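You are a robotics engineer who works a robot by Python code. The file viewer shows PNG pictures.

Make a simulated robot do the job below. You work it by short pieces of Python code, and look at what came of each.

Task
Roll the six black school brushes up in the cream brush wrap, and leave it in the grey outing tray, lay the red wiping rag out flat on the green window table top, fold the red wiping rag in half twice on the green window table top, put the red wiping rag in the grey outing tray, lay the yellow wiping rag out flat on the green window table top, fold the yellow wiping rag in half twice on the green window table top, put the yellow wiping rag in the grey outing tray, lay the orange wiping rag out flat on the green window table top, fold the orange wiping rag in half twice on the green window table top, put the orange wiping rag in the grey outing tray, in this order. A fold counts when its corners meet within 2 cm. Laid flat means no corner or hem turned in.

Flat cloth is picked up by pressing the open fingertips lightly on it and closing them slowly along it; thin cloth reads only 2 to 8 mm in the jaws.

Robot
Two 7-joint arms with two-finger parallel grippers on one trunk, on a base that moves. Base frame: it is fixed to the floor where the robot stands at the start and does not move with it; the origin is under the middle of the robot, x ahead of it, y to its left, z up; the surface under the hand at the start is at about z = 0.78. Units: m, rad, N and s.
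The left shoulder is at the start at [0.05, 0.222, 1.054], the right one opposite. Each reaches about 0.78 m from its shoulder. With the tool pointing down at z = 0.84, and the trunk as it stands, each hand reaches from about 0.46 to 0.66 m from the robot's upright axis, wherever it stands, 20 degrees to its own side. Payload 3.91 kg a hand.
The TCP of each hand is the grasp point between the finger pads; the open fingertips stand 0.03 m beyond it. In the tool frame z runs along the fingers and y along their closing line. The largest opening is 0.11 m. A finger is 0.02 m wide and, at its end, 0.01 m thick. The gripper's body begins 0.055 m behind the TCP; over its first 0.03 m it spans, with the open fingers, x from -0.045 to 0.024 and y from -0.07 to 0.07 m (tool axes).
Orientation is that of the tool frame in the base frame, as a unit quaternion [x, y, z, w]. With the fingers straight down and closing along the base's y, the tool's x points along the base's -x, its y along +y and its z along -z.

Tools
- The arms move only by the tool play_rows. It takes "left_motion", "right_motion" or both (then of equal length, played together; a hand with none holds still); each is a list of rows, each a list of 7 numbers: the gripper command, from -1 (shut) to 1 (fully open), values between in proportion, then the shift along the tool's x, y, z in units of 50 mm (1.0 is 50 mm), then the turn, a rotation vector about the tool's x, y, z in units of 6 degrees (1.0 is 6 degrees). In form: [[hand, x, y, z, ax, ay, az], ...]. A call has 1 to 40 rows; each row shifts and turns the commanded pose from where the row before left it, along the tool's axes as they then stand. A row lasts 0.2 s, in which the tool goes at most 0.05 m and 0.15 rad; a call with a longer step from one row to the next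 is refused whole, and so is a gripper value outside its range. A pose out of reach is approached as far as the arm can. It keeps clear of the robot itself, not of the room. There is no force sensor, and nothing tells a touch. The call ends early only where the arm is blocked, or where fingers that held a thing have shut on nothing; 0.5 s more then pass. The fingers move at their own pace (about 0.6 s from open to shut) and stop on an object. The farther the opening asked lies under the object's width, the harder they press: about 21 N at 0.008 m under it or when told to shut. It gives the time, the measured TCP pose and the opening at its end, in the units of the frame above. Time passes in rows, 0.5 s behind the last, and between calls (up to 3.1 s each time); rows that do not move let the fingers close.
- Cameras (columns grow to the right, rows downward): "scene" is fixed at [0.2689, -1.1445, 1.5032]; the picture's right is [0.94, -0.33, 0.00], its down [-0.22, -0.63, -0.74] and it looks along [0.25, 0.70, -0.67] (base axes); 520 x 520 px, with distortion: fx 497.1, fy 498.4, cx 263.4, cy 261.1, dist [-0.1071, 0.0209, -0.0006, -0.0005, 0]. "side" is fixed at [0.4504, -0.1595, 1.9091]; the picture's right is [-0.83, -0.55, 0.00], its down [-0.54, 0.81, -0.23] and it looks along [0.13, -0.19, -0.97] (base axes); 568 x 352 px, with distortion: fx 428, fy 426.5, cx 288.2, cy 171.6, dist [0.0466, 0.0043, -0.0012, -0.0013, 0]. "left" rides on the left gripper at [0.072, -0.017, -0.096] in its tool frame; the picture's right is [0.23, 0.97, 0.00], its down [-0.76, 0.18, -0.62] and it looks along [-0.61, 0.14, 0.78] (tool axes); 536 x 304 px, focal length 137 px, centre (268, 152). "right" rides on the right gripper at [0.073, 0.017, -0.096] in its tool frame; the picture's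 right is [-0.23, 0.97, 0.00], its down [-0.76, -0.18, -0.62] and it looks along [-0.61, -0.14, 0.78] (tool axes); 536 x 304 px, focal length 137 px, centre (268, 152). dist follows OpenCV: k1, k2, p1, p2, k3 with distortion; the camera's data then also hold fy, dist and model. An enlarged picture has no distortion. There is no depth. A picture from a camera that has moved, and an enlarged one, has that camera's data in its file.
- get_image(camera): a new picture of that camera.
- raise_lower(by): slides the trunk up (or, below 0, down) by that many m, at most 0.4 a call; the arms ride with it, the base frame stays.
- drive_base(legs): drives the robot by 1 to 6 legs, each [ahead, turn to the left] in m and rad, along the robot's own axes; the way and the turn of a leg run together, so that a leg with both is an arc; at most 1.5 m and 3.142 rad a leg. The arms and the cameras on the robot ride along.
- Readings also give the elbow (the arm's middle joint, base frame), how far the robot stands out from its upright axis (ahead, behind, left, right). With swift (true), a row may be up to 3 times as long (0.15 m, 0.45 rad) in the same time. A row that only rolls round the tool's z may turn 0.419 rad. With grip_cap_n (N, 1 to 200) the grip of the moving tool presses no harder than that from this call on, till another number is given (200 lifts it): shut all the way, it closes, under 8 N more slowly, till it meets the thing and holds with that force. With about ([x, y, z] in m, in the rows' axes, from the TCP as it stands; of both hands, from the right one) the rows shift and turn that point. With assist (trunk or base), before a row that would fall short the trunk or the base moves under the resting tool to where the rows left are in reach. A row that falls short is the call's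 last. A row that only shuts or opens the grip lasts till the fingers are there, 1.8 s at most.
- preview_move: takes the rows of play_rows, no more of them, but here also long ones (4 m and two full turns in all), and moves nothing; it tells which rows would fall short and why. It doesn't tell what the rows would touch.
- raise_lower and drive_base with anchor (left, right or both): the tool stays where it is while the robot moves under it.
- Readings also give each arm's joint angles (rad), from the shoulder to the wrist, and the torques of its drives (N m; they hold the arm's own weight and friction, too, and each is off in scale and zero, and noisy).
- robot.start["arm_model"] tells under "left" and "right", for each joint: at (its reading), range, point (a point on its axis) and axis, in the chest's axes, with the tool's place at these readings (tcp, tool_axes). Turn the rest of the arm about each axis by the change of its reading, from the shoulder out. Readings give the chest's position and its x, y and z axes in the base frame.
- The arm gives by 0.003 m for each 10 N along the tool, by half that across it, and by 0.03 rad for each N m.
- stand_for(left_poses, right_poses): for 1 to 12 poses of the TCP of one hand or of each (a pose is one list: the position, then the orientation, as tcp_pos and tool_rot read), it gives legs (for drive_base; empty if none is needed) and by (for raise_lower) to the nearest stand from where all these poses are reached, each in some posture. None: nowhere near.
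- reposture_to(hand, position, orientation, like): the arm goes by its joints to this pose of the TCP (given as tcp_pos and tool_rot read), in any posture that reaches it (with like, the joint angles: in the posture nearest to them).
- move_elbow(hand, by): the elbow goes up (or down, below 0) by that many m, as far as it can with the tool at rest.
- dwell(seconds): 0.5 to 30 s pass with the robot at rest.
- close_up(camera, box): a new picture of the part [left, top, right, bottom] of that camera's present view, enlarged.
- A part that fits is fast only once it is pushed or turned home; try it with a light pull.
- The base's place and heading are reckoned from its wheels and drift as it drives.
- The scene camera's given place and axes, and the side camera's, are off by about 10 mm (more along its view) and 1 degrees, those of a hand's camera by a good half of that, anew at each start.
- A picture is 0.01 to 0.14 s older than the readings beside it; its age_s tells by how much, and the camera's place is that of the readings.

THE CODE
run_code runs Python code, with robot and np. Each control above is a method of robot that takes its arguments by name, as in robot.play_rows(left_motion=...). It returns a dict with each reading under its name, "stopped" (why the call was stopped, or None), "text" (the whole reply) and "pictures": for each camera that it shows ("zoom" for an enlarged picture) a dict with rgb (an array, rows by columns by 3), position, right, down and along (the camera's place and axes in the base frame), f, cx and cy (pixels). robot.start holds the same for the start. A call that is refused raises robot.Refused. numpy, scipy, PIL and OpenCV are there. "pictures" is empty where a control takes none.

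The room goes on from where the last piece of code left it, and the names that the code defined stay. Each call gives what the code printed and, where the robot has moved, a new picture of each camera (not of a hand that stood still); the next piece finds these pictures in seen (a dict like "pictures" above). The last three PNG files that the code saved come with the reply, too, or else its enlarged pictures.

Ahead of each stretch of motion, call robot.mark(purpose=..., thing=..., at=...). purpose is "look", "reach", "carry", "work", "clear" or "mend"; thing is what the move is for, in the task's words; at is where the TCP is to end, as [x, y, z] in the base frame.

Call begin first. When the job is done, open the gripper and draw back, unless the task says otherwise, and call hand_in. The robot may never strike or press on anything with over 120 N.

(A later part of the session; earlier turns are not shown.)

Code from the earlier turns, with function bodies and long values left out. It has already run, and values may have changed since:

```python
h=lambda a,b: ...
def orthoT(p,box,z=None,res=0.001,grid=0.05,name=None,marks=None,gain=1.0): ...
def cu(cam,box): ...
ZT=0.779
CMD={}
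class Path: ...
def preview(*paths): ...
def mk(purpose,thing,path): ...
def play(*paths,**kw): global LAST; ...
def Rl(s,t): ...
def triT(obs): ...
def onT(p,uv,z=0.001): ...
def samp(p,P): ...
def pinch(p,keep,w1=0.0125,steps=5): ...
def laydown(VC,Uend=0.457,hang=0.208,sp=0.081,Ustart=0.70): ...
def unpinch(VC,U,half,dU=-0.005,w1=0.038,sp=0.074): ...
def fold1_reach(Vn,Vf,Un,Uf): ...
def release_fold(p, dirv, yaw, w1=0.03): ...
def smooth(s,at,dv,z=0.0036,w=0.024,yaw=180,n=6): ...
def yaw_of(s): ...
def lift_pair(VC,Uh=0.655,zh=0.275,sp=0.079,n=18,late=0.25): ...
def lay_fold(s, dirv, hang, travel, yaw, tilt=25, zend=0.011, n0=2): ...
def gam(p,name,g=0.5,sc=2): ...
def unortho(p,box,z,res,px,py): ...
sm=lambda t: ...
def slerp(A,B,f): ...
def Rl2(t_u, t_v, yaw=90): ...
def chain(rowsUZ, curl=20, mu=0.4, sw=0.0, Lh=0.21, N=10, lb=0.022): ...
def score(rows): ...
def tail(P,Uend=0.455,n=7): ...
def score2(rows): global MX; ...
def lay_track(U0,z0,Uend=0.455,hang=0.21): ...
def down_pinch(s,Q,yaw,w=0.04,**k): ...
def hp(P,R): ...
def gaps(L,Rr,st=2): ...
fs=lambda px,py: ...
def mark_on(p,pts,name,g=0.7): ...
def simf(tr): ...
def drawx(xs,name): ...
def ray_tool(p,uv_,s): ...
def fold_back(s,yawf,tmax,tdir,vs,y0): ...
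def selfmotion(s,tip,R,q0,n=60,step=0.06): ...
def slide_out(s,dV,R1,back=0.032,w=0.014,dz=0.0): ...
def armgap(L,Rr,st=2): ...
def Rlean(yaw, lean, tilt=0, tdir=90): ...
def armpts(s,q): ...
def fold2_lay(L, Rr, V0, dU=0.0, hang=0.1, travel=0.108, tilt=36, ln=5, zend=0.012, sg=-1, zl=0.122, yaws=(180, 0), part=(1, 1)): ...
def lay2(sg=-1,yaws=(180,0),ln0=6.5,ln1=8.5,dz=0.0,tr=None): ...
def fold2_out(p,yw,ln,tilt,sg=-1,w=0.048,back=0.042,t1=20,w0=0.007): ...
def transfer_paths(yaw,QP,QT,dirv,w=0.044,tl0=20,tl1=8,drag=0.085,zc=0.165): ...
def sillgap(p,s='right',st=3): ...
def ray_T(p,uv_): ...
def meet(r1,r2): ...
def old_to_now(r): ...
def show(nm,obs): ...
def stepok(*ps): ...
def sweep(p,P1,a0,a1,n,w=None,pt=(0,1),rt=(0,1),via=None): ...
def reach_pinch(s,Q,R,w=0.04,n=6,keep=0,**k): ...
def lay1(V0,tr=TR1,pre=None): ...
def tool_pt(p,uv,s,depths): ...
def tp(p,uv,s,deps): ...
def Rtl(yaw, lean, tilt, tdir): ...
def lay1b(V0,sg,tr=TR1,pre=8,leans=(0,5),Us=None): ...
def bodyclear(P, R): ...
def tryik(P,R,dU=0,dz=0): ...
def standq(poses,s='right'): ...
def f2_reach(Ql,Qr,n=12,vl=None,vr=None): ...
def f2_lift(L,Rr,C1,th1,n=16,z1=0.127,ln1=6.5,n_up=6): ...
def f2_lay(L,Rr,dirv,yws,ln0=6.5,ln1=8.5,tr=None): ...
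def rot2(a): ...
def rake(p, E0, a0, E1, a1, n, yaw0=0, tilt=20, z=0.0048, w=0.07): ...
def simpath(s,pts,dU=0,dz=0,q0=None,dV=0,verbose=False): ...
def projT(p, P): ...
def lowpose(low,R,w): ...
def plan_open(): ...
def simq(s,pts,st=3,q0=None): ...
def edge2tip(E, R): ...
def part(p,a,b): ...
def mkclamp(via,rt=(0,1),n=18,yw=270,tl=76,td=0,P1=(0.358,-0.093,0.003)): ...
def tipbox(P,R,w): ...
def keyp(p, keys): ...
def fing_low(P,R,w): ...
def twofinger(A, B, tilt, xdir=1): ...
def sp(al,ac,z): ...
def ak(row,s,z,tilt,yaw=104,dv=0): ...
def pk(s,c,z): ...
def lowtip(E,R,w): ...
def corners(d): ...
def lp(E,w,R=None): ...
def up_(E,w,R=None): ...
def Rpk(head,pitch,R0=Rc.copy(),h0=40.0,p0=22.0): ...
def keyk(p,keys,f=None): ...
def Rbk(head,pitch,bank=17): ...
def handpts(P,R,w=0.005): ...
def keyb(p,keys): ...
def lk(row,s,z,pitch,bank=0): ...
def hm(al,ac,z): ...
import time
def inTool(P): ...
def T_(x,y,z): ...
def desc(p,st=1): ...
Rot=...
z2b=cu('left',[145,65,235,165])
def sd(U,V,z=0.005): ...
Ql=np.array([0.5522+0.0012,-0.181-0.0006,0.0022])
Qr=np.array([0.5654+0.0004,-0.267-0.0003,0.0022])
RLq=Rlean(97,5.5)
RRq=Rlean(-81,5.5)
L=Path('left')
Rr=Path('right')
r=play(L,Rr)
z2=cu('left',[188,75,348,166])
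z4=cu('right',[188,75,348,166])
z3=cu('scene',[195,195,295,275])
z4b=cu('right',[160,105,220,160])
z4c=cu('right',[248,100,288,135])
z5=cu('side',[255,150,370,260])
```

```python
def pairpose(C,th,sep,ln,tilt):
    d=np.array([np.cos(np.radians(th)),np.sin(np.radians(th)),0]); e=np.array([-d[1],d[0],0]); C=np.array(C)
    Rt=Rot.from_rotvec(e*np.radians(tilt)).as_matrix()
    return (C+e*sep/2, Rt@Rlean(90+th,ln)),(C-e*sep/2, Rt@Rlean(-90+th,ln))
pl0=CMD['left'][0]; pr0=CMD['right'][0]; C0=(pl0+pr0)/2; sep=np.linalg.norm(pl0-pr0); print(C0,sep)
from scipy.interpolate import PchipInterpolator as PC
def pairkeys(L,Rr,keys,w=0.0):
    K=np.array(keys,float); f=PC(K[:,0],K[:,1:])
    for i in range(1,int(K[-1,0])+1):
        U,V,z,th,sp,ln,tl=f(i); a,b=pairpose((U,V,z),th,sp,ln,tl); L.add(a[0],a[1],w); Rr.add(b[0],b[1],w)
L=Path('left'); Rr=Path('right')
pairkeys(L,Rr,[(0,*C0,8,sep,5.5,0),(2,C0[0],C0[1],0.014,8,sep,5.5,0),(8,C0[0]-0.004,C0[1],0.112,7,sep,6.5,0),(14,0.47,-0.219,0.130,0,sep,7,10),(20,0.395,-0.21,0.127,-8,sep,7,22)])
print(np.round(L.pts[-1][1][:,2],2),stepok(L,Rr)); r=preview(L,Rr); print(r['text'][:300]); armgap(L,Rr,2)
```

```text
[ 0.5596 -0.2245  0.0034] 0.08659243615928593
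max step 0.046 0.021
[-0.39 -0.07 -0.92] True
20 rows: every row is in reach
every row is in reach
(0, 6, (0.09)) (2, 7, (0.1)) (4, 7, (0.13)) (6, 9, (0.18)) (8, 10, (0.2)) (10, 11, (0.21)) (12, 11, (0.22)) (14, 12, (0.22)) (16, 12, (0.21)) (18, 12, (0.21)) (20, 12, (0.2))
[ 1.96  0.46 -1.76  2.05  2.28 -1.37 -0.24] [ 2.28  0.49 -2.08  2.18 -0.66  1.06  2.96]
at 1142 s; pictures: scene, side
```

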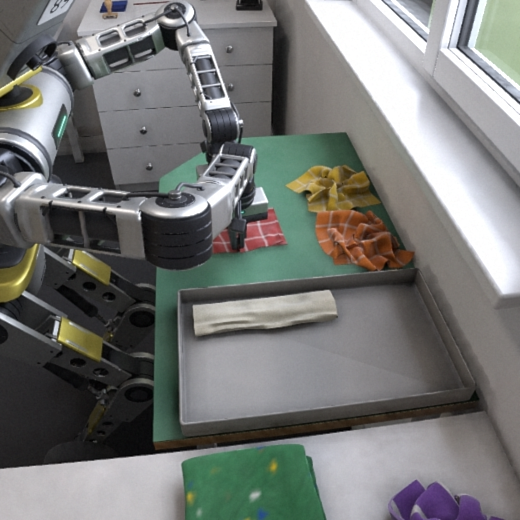

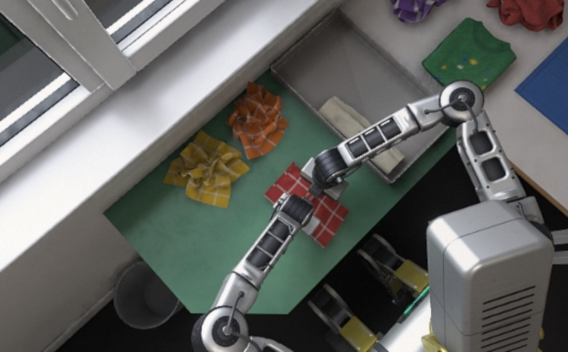

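```python
tr2=[(.002,.124,24),(.007,.120,26),(.016,.113,28),(.032,.104,30),(.053,.094,31),(.074,.080,31),(.093,.063,31),(.108,.046,31),(.120,.031,31),(.128,.021,31),(.133,.015,31),(.136,.013,31)]
def f2lay(L,Rr,C,th,sep,ln0=7,ln1=8.5,tr=tr2):
    d=np.array([np.cos(np.radians(th)),np.sin(np.radians(th)),0])
    for i,(s,z,tl) in enumerate(tr):
        a,b=pairpose(np.array([C[0],C[1],z])+d*s,th,sep,ln0+(ln1-ln0)*(i+1)/len(tr),tl); L.add(a[0],a[1],0.0); Rr.add(b[0],b[1],0.0)
TH2=-5
L=Path('left'); Rr=Path('right')
pairkeys(L,Rr,[(0,*C0,8,sep,5.5,0),(2,C0[0],C0[1],0.014,8,sep,5.5,0),(8,C0[0]-0.004,C0[1],0.112,7,sep,6.5,0),(14,0.47,-0.216,0.130,1,sep,7,10),(20,0.392,-0.205,0.127,TH2,sep,7,22)])
nl=len(L.pts)-1
f2lay(L,Rr,(0.392,-0.205),TH2,sep)
print(stepok(L,Rr)); r=preview(L,Rr); print(r['text'][:300]); armgap(L,Rr,2)
b,Q=simpath('right',Rr.pts); print(b); print(np.round(Q[::3],2))
```

```text
max step 0.044 0.025
True
32 rows: every row is in reach
every row is in reach
(0, 6, (0.09)) (2, 7, (0.1)) (4, 7, (0.13)) (6, 9, (0.18)) (8, 10, (0.2)) (10, 11, (0.21)) (12, 11, (0.22)) (14, 12, (0.22)) (16, 12, (0.21)) (18, 12, (0.21)) (20, 12, (0.2)) (22, 12, (0.19)) (24, 13, (0.17)) (26, 14, (0.15)) (28, 15, (0.13)) (30, 15, (0.11)) (32, 16, (0.1))
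[ 1.62  0.27 -1.89  1.34  2.22 -1.49 -0.67] [ 1.79  0.36 -2.13  1.5  -0.73  1.28  2.5 ]
[]
[[ 1.67  0.49 -1.86  1.79 -1.49  1.23  2.68]
 [ 1.71  0.5  -1.83  1.8  -1.45  1.27  2.7 ]
 [ 1.81  0.52 -1.76  1.81 -1.33  1.36  2.69]
 [ 1.87  0.53 -1.72  1.82 -1.27  1.41  2.72]
 [ 1.89  0.55 -1.69  1.93 -1.17  1.43  2.87]
 [ 2.01  0.54 -1.8   2.03 -1.    1.33  2.96]
 [ 2.17  0.5  -1.96  2.11 -0.8   1.18  2.96]
 [ 2.2   0.48 -2.03  2.14 -0.68  1.11  2.94]
 [ 2.07  0.47 -2.06  1.98 -0.66  1.19  2.8 ]
 [ 1.93  0.42 -2.1   1.72 -0.69  1.26  2.64]
 [ 1.81  0.37 -2.13  1.54 -0.73  1.27  2.53]]
at 1142 s; pictures: scene, side
```

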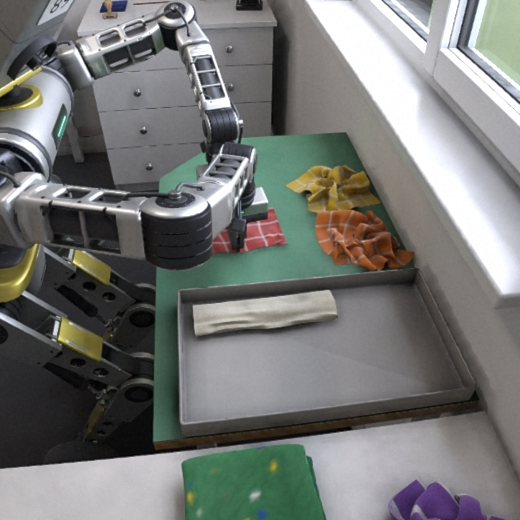

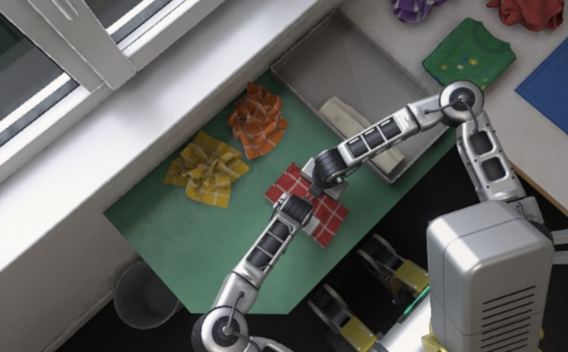

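```python
La=part(L,0,nl); Ra=part(Rr,0,nl)
mk('work','red wiping rag',La)
r=play(La,Ra)
z2=cu('left',[188,45,348,150]); gam(z2,'a.png',0.6,2)
z4=cu('right',[188,45,348,150]); gam(z4,'b.png',0.6,2)
z3=cu('scene',[120,130,230,240]); gam(z3,'c.png',0.6,2)
```

```text
left tip [ 0.4062 -0.1628  0.1288] err mm [-1.3  1.   0.5] rot err [ 0.   0.1 -0.1] w 0.0034 q [ 1.99  0.49 -1.78  2.08  2.27 -1.33 -0.18] tq [9.74, -0.2, 4.94, -1.88]
right tip [ 0.4015 -0.25    0.1268] err mm [ 0.1  0.2 -1.5] rot err [ 0.3 -0.  -0. ] w 0.0034 q [ 2.14  0.52 -1.93  2.14 -0.8   1.18  3.01] tq [9.47, 0.26, 5.26, -1.57]
at 1147 s; pictures: scene, right, left, side, a.png, b.png, c.png
```

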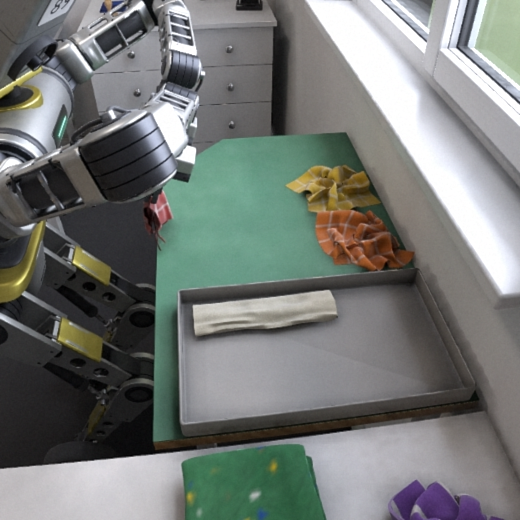

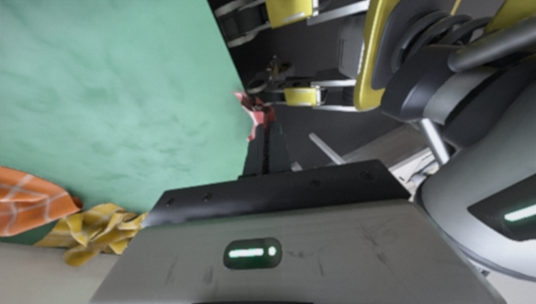

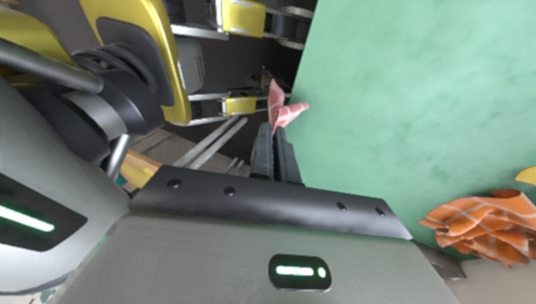

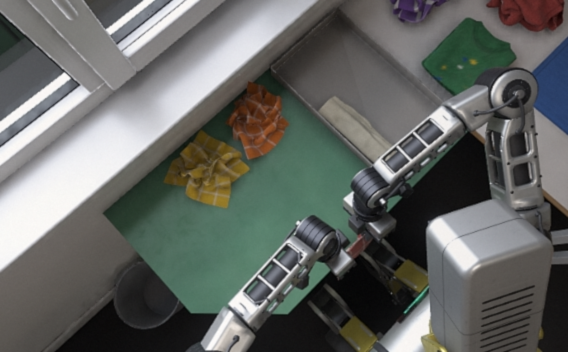

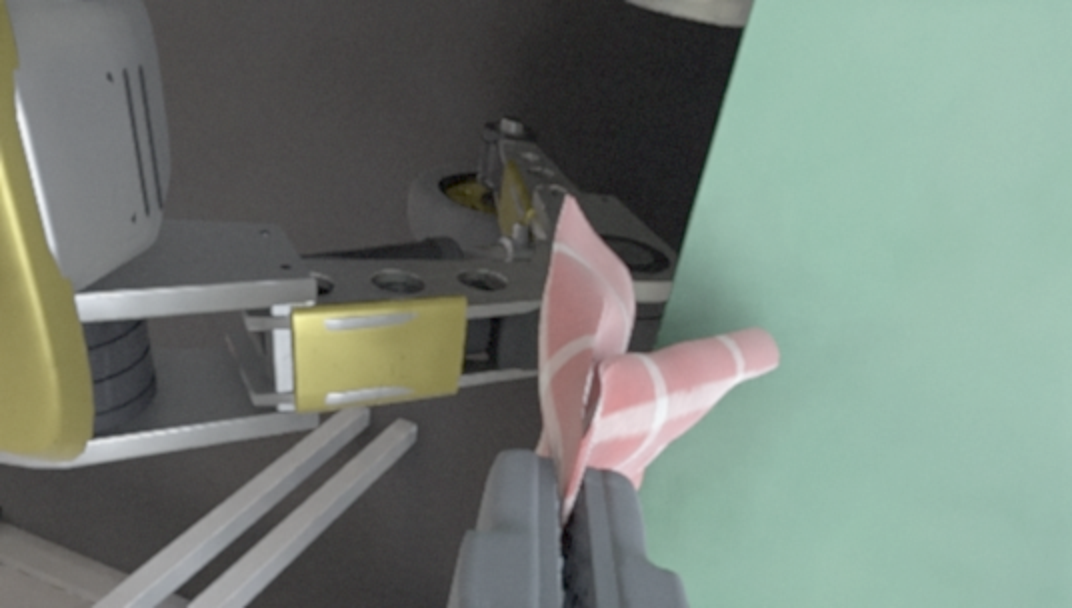

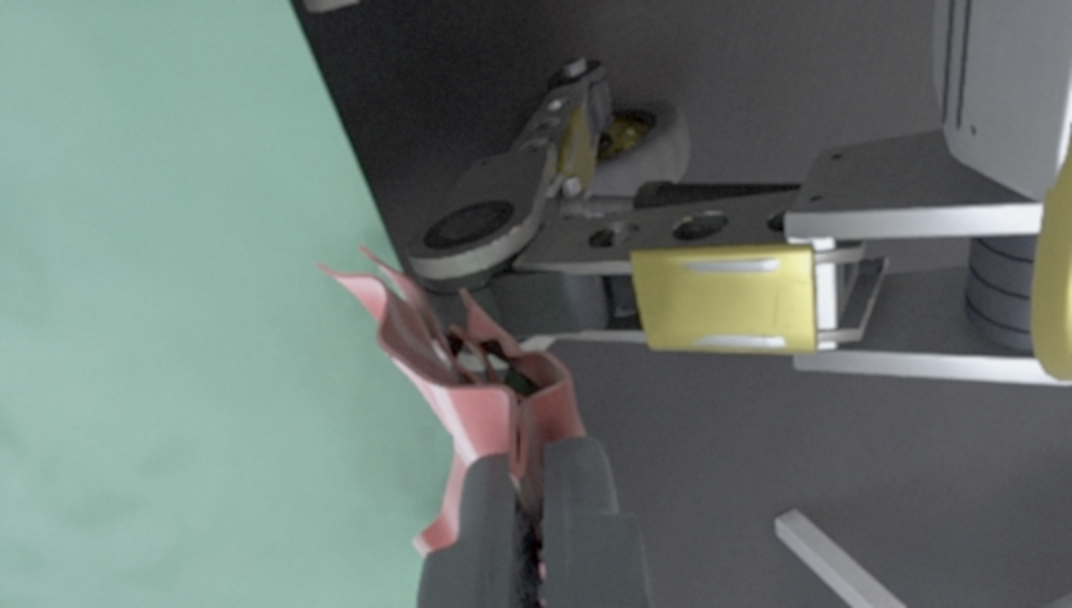

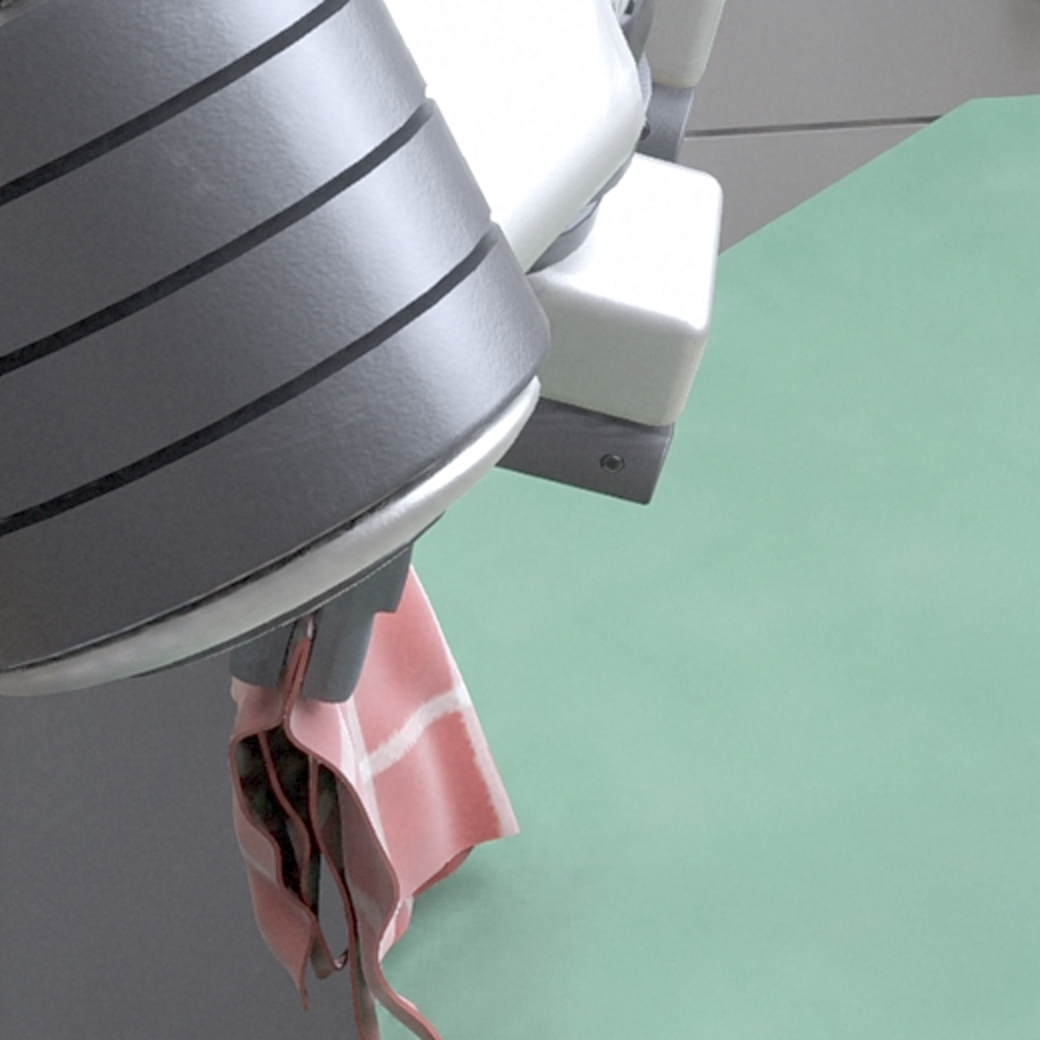

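```python
z3=cu('scene',[135,205,185,255]); gam(z3,'a.png',0.5,2)
z4=cu('right',[225,82,285,122]); gam(z4,'b.png',0.5,2)
```

```text
at 1149 s; pictures: a.png, b.png
```

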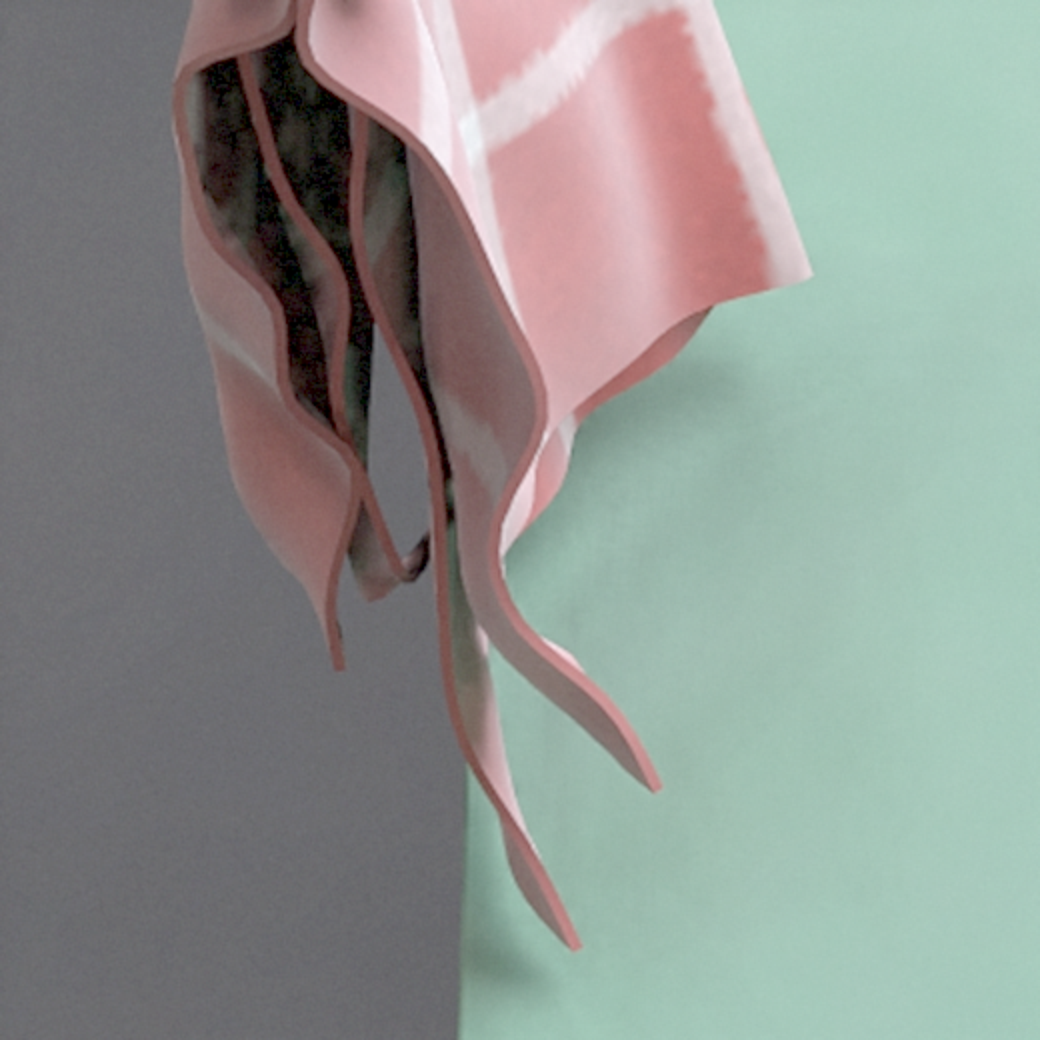

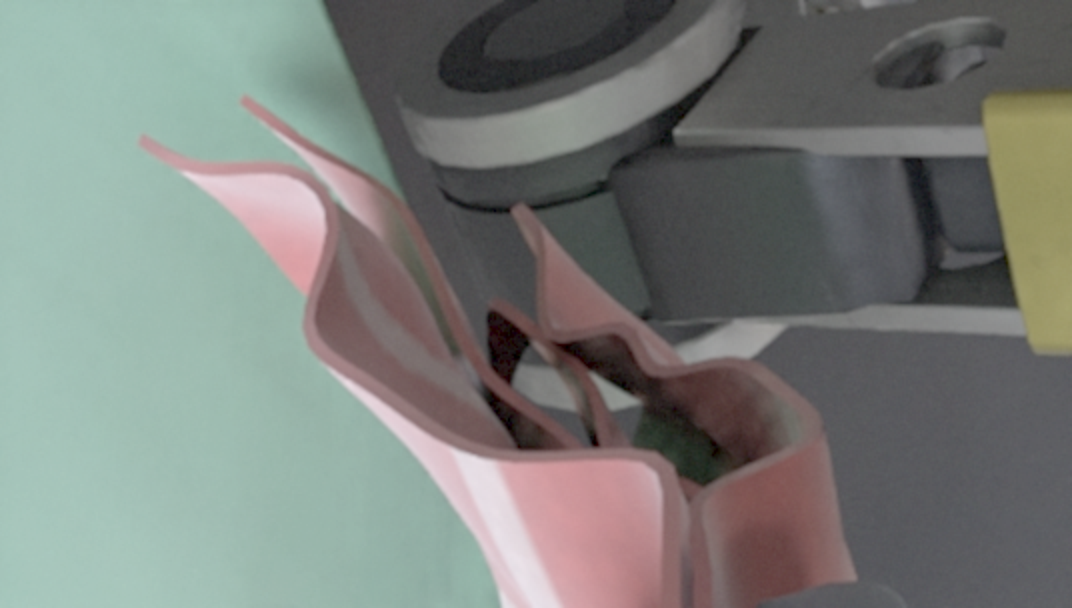

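```python
for nm,a,b in [('c4',(657,790),(142,140)),('c3',(577,948),(245,98)),('c1',(338,668),(518,208)),('c2 bend',(410,578),(493,305)),('sh near',(180,85),(815,425)),('sh far',(420,150),(490,455))]:
    X,e=triT([(z3,h(*a)),(z4,h(*b))]); print(nm,np.round(X,4),np.round(e*1000,1))
z2=cu('left',[245,70,325,130]); gam(z2,'a.png',0.6,2)
z5=cu('side',[335,228,385,268]); gam(z5,'b.png',0.5,2)
print(CMD['left'][0],CMD['right'][0])
```

```text
c4 [ 0.4222 -0.2737  0.033 ] [0.2 0.2]
c3 [ 0.4104 -0.2642  0.0046] [0.4 0.4]
c1 [ 0.3909 -0.2533  0.0346] [0.1 0.1]
c2 bend [ 0.3983 -0.2482  0.0412] [0.6 0.6]
sh near [ 0.3885 -0.264   0.1159] [0.3 0.3]
sh far [ 0.4102 -0.2699  0.1107] [0.2 0.2]
[ 0.4075 -0.1638  0.1283] [ 0.4015 -0.2502  0.1283]
at 1149 s; pictures: a.png, b.png
```

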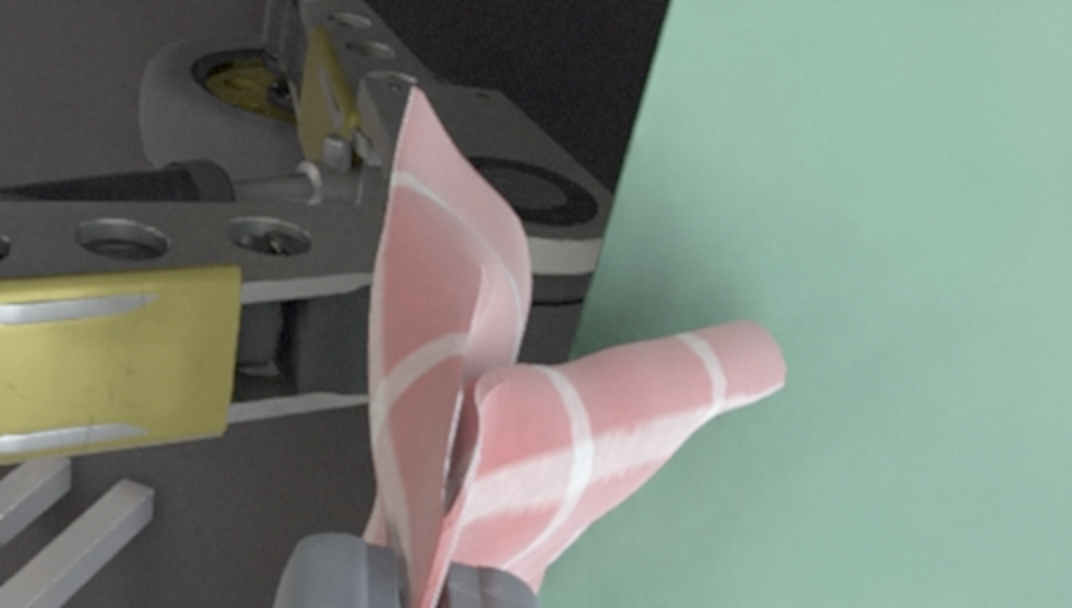

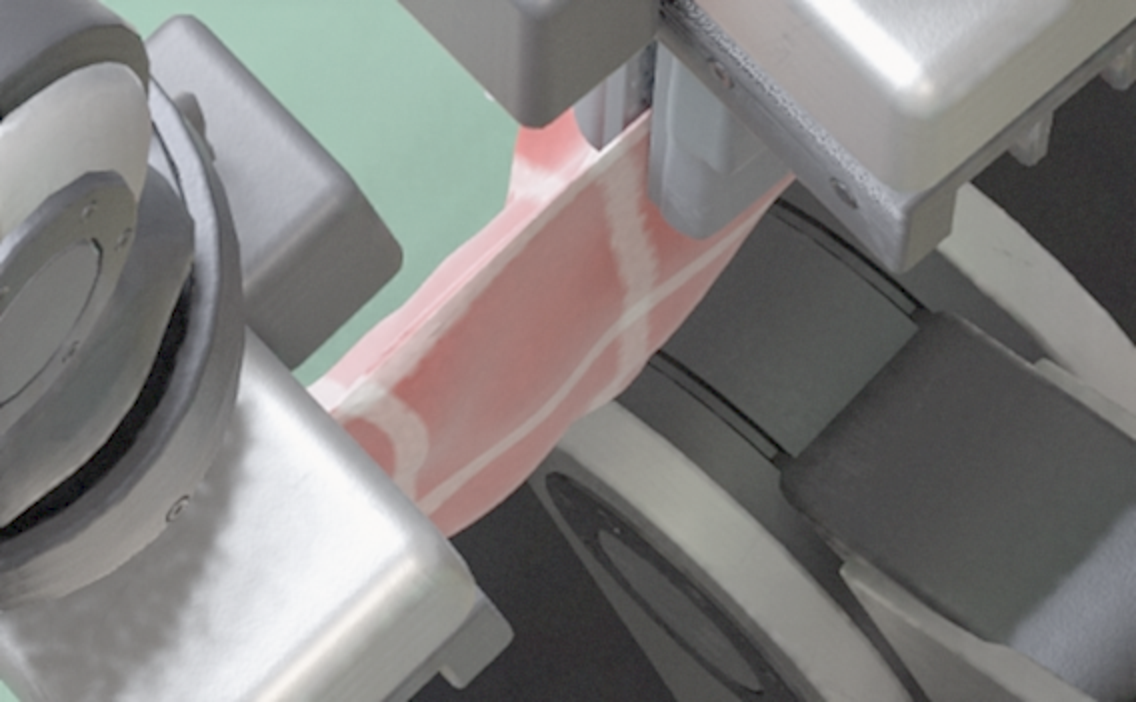

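```python
print('far crease end',triT([(z3,h(812,275)),(z2,h(785,378))]))
for z in (0.025,0.035,0.045): print('near crease end',onT(z2,h(415,88),z))
pl0=CMD['left'][0]; pr0=CMD['right'][0]; C0=(pl0+pr0)/2
print(C0,np.degrees(np.arctan2(-(pl0-pr0)[0],(pl0-pr0)[1]))); desc(La,19)
L=Path('left'); Rr=Path('right')
pairkeys(L,Rr,[(0,*C0,-4,sep,7,20),(4,0.394,-0.207,0.102,-1.5,sep,7,19),(7,0.383,-0.207,0.080,1,sep,7,17),(10,0.377,-0.207,0.060,3,sep,7,14),(13,0.383,-0.207,0.038,4,sep,7,11),(16,0.393,-0.207,0.022,4,sep,7,9)])
print(stepok(L,Rr)); r=preview(L,Rr); print(r['text'][:300]); armgap(L,Rr,2)
b,Q=simpath('right',Rr.pts); print(b); print(np.round(Q[::3],2))
```

```text
far crease end (array([ 0.4349, -0.1689,  0.0131]), array([0.0003, 0.0003]))
near crease end [ 0.3664 -0.1398  0.025 ]
near crease end [ 0.3693 -0.1369  0.035 ]
near crease end [ 0.3723 -0.1341  0.045 ]
[ 0.4045 -0.207   0.1283] -3.9999999999999707
0 [ 0.553 -0.182  0.003] tilt 5 tdir -83 x [-0.12  0.99 -0.1 ] w 0.0
19 [ 0.407 -0.164  0.128] tilt 21 tdir -164 x [ 0.03  0.99 -0.11] w 0.0
max step 0.022 0.009
True
16 rows: every row is in reach
every row is in reach
(0, 12, (0.22)) (2, 12, (0.19)) (4, 12, (0.18)) (6, 12, (0.17)) (8, 12, (0.15)) (10, 12, (0.14)) (12, 12, (0.13)) (14, 12, (0.12)) (16, 12, (0.11))
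[ 1.94  0.42 -2.04  2.31  1.76 -0.96  0.24] [ 2.28  0.18 -2.35  2.28 -0.99  0.6   2.96]
[]
[[ 2.21  0.49 -1.99  2.14 -0.74  1.14  2.96]
 [ 2.18  0.47 -2.02  2.17 -0.79  1.09  2.96]
 [ 2.18  0.43 -2.07  2.22 -0.85  1.    2.96]
 [ 2.23  0.36 -2.15  2.27 -0.9   0.87  2.96]
 [ 2.26  0.28 -2.25  2.3  -0.95  0.73  2.96]
 [ 2.29  0.2  -2.33  2.29 -0.98  0.62  2.96]]
at 1149 s; pictures: scene, side
```

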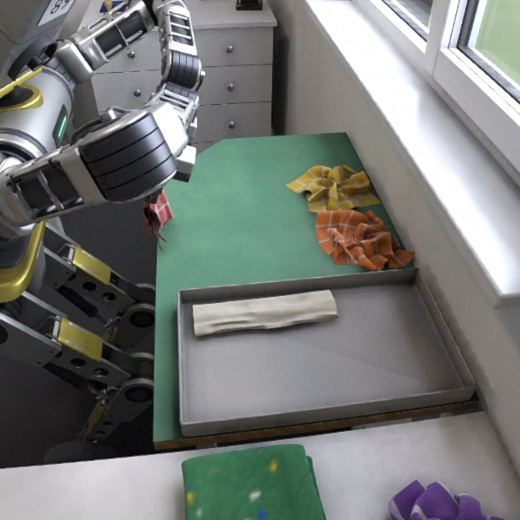

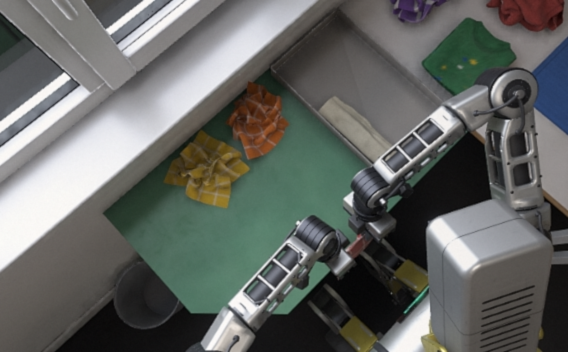

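```python
La=Path('left'); Ra=Path('right')
for a,b in zip(L.pts[1:11],Rr.pts[1:11]): La.add(*a); Ra.add(*b)
mk('mend','red wiping rag',La)
r=play(La,Ra)
z3=cu('scene',[120,205,210,295]); gam(z3,'a.png',0.5,2)
z4=cu('right',[188,55,348,160]); gam(z4,'b.png',0.55,2)
z2=cu('left',[188,55,348,160]); gam(z2,'c.png',0.6,2)
```

```text
left tip [ 0.3737 -0.1624  0.0608] err mm [-1.1  1.4  0.8] rot err [-0.2  0.  -0. ] w 0.0034 q [ 1.98  0.48 -1.94  2.32  1.98 -1.04  0.13] tq [9.06, 0.56, 4.0, -0.66]
right tip [ 0.3792 -0.25    0.0586] err mm [-0.1  0.2 -1.4] rot err [0.3 0.2 0.1] w 0.0034 q [ 2.19  0.37 -2.14  2.29 -0.97  0.87  3.  ] tq [9.27, 1.12, 4.05, -0.94]
at 1151 s; pictures: scene, right, left, side, a.png, b.png, c.png
```

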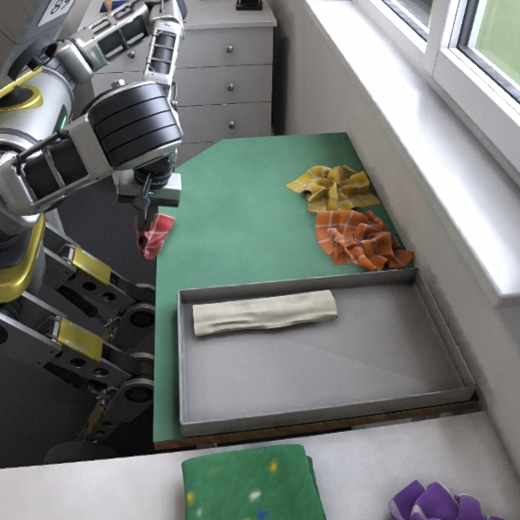

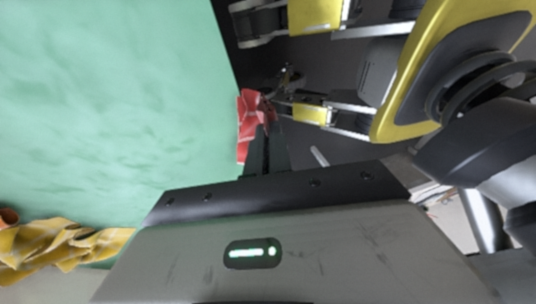

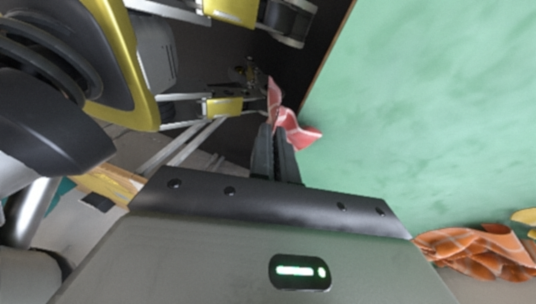

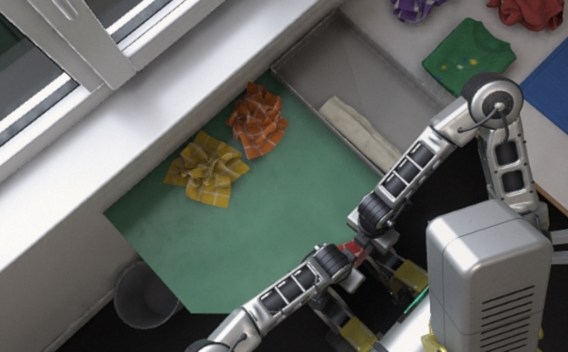

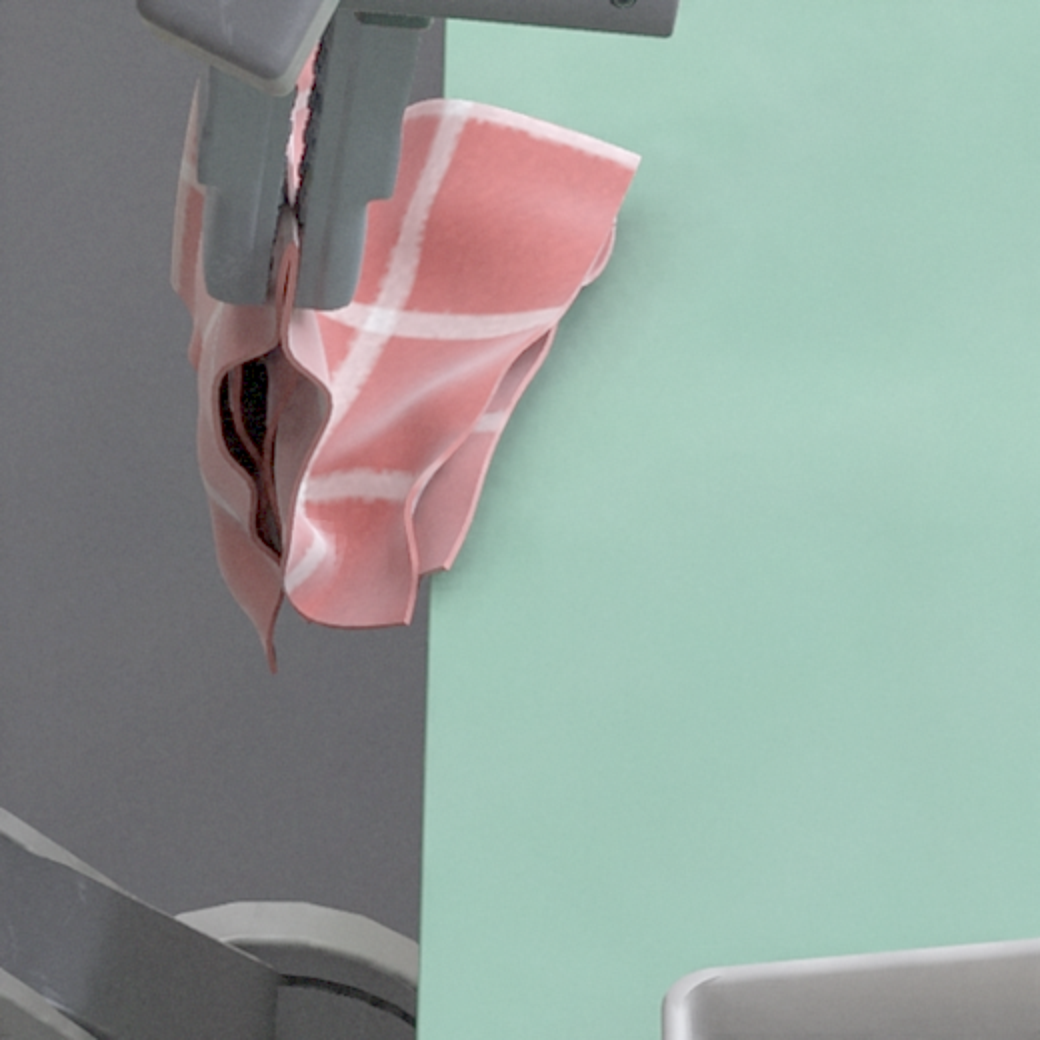

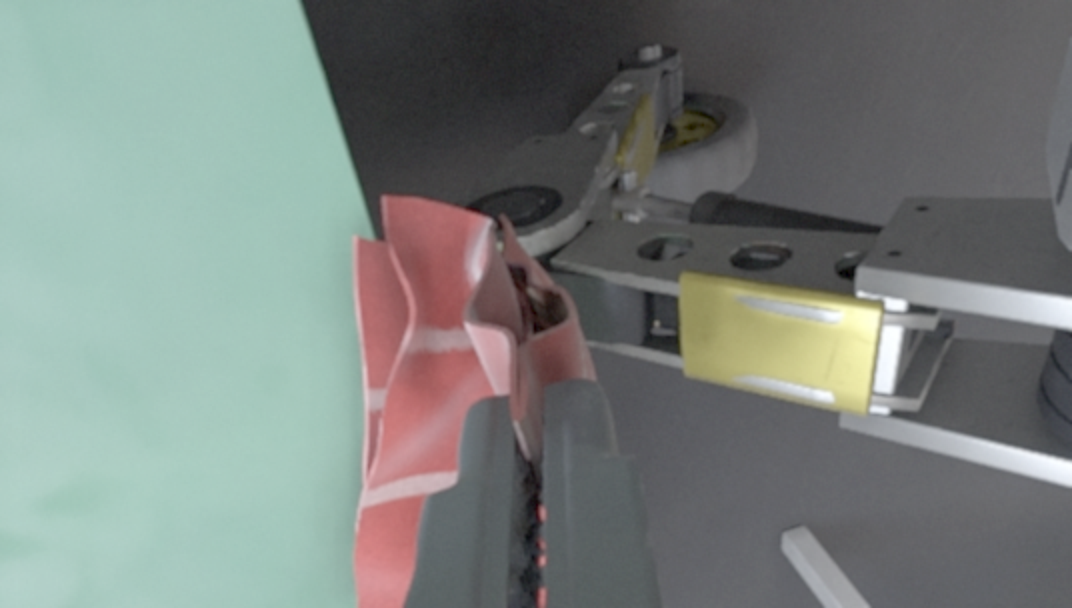

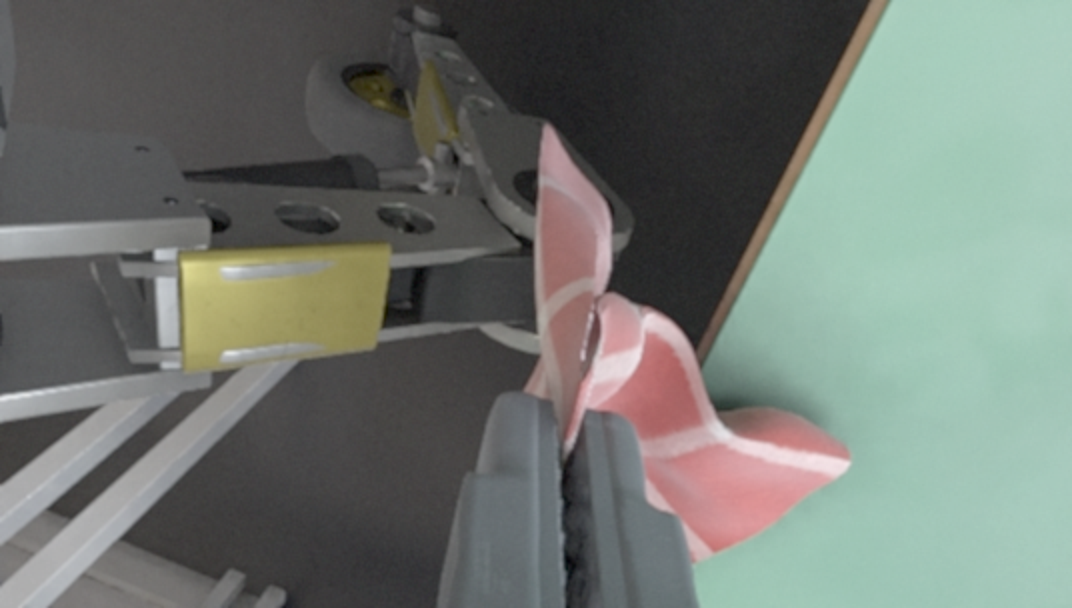

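```python
L=Path('left'); Rr=Path('right')
pairkeys(L,Rr,[(0,0.377,-0.207,0.060,3,sep,7,14),(4,0.393,-0.207,0.057,3.5,sep,7,11),(7,0.403,-0.207,0.046,4,sep,7,8),(10,0.407,-0.207,0.033,4.5,sep,7,5)])
print(stepok(L,Rr)); r=preview(L,Rr); print(r['text'][:300]); armgap(L,Rr,5)
assert 'every row' in r['text']
mk('mend','red wiping rag',L)
r=play(L,Rr)
z3=cu('scene',[130,205,220,295]); gam(z3,'a.png',0.5,2)
z4=cu('right',[168,55,328,160]); gam(z4,'b.png',0.55,2)
z2=cu('left',[208,55,368,160]); gam(z2,'c.png',0.6,2)
```

```text
max step 0.018 0.005
True
10 rows: every row is in reach
every row is in reach
(0, 12, (0.14)) (5, 12, (0.14)) (10, 12, (0.12))
[ 1.99  0.42 -2.03  2.32  1.74 -0.97  0.27] [ 2.36  0.17 -2.36  2.29 -1.    0.57  2.96]
left tip [ 0.4024 -0.1627  0.0334] err mm [-1.2  1.1  0.4] rot err [ 0.1 -0.1 -0.1] w 0.0034 q [ 1.99  0.42 -2.03  2.33  1.73 -0.98  0.28] tq [8.78, 0.65, 3.9, -0.5]
right tip [ 0.4102 -0.2502  0.032 ] err mm [-0.2 -0.  -1. ] rot err [-0.1 -0.1 -0.2] w 0.0034 q [ 2.32  0.2  -2.34  2.29 -1.08  0.61  3.02] tq [8.9, 2.07, 3.65, -1.33]
at 1154 s; pictures: scene, right, left, side, a.png, b.png, c.png
```

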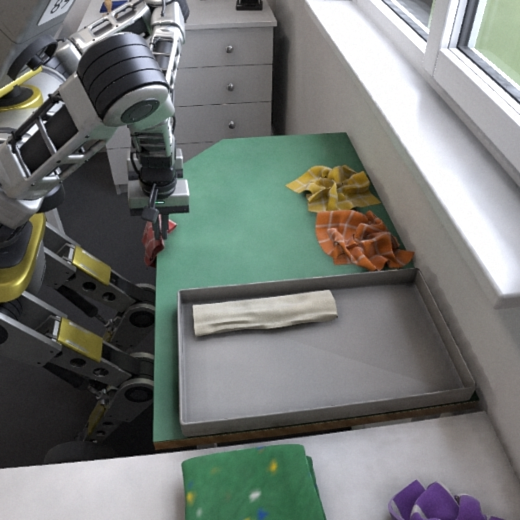

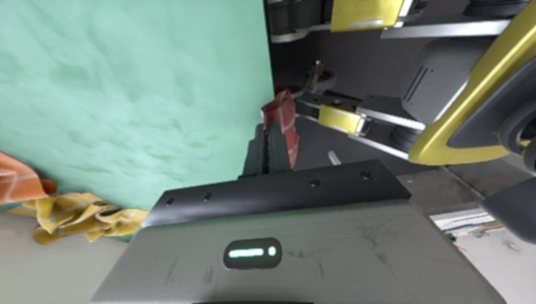

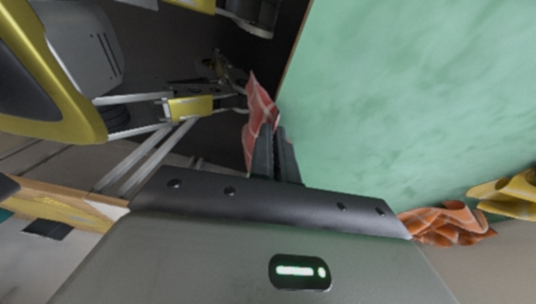

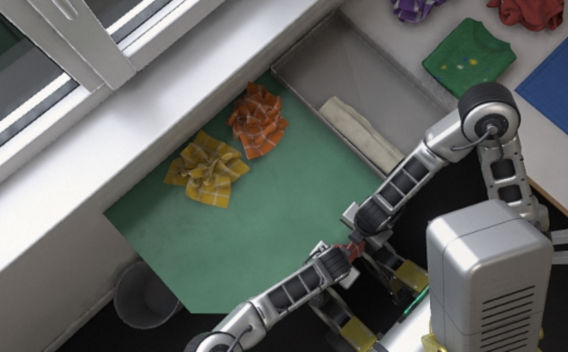

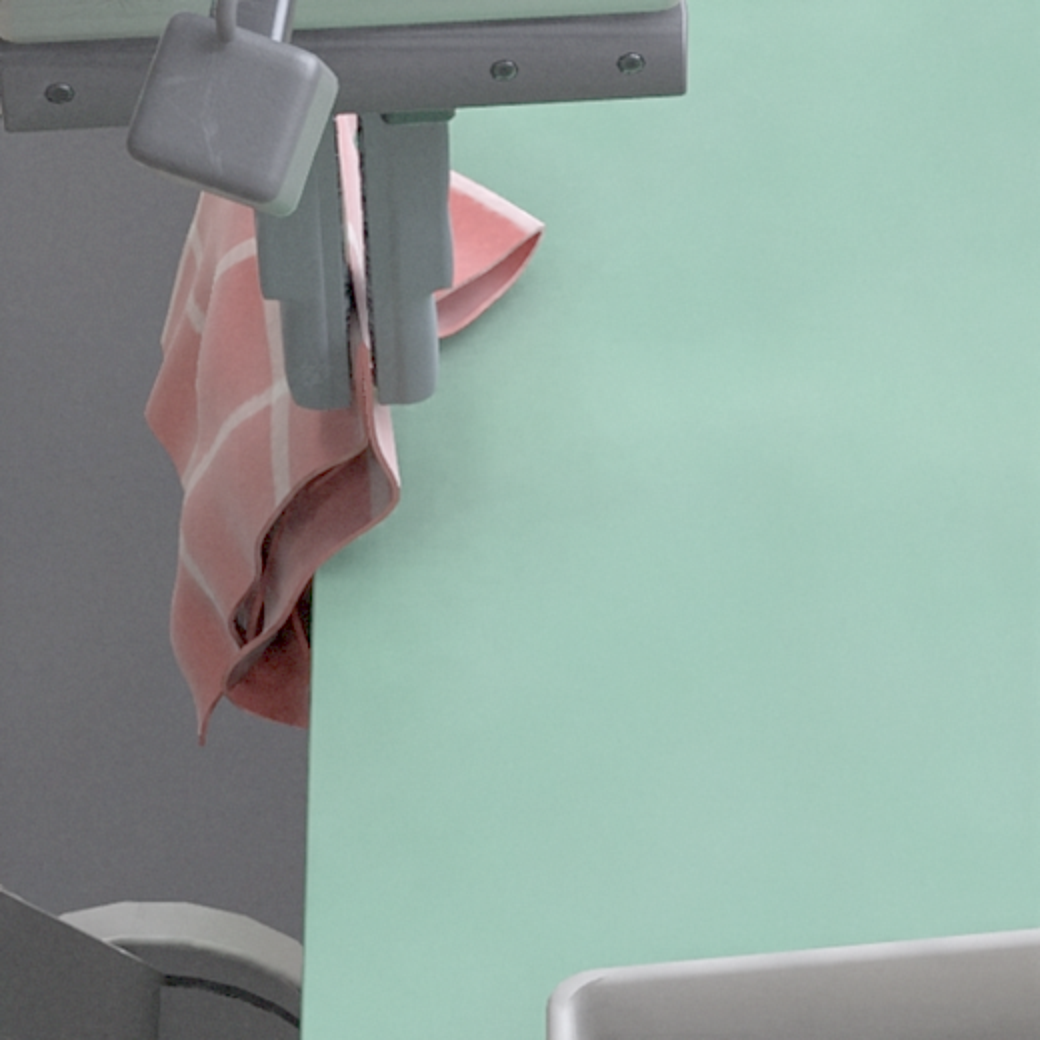

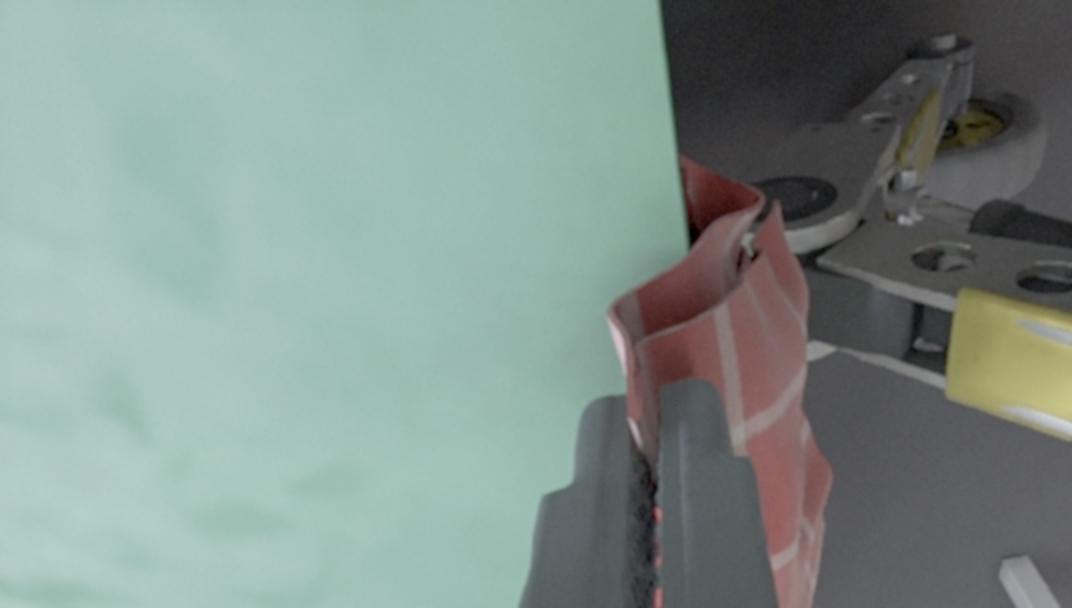

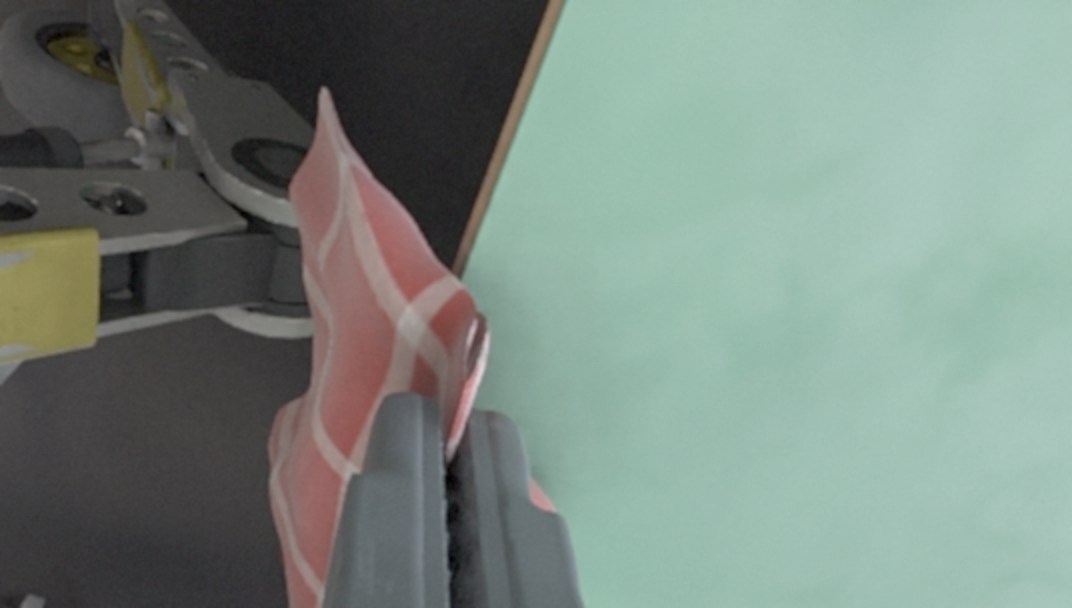

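```python
print(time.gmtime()[3:5])
L=Path('left'); Rr=Path('right')
pairkeys(L,Rr,[(0,0.407,-0.207,0.033,4.5,sep,7,5),(3,0.388,-0.207,0.055,5,sep,7,9),(8,0.385,-0.205,0.135,7,sep,7,12),(14,0.46,-0.20,0.20,14,sep,7.5,5),(19,0.53,-0.195,0.215,20,sep,8,0)])
print(stepok(L,Rr)); r=preview(L,Rr); print(r['text'][:300]); armgap(L,Rr,3)
```

```text
(20, 59)
max step 0.036 0.02
True
19 rows: every row is in reach
every row is in reach
(0, 12, (0.12)) (3, 12, (0.14)) (6, 12, (0.19)) (9, 12, (0.23)) (12, 12, (0.28)) (15, 14, (0.3)) (18, 15, (0.31)) (19, 15, (0.31))
[ 2.24  0.52 -1.78  1.89  2.15 -1.39  0.08] [ 2.35  0.35 -2.03  1.67 -0.75  1.32  2.29]
at 1154 s; pictures: scene, side
```

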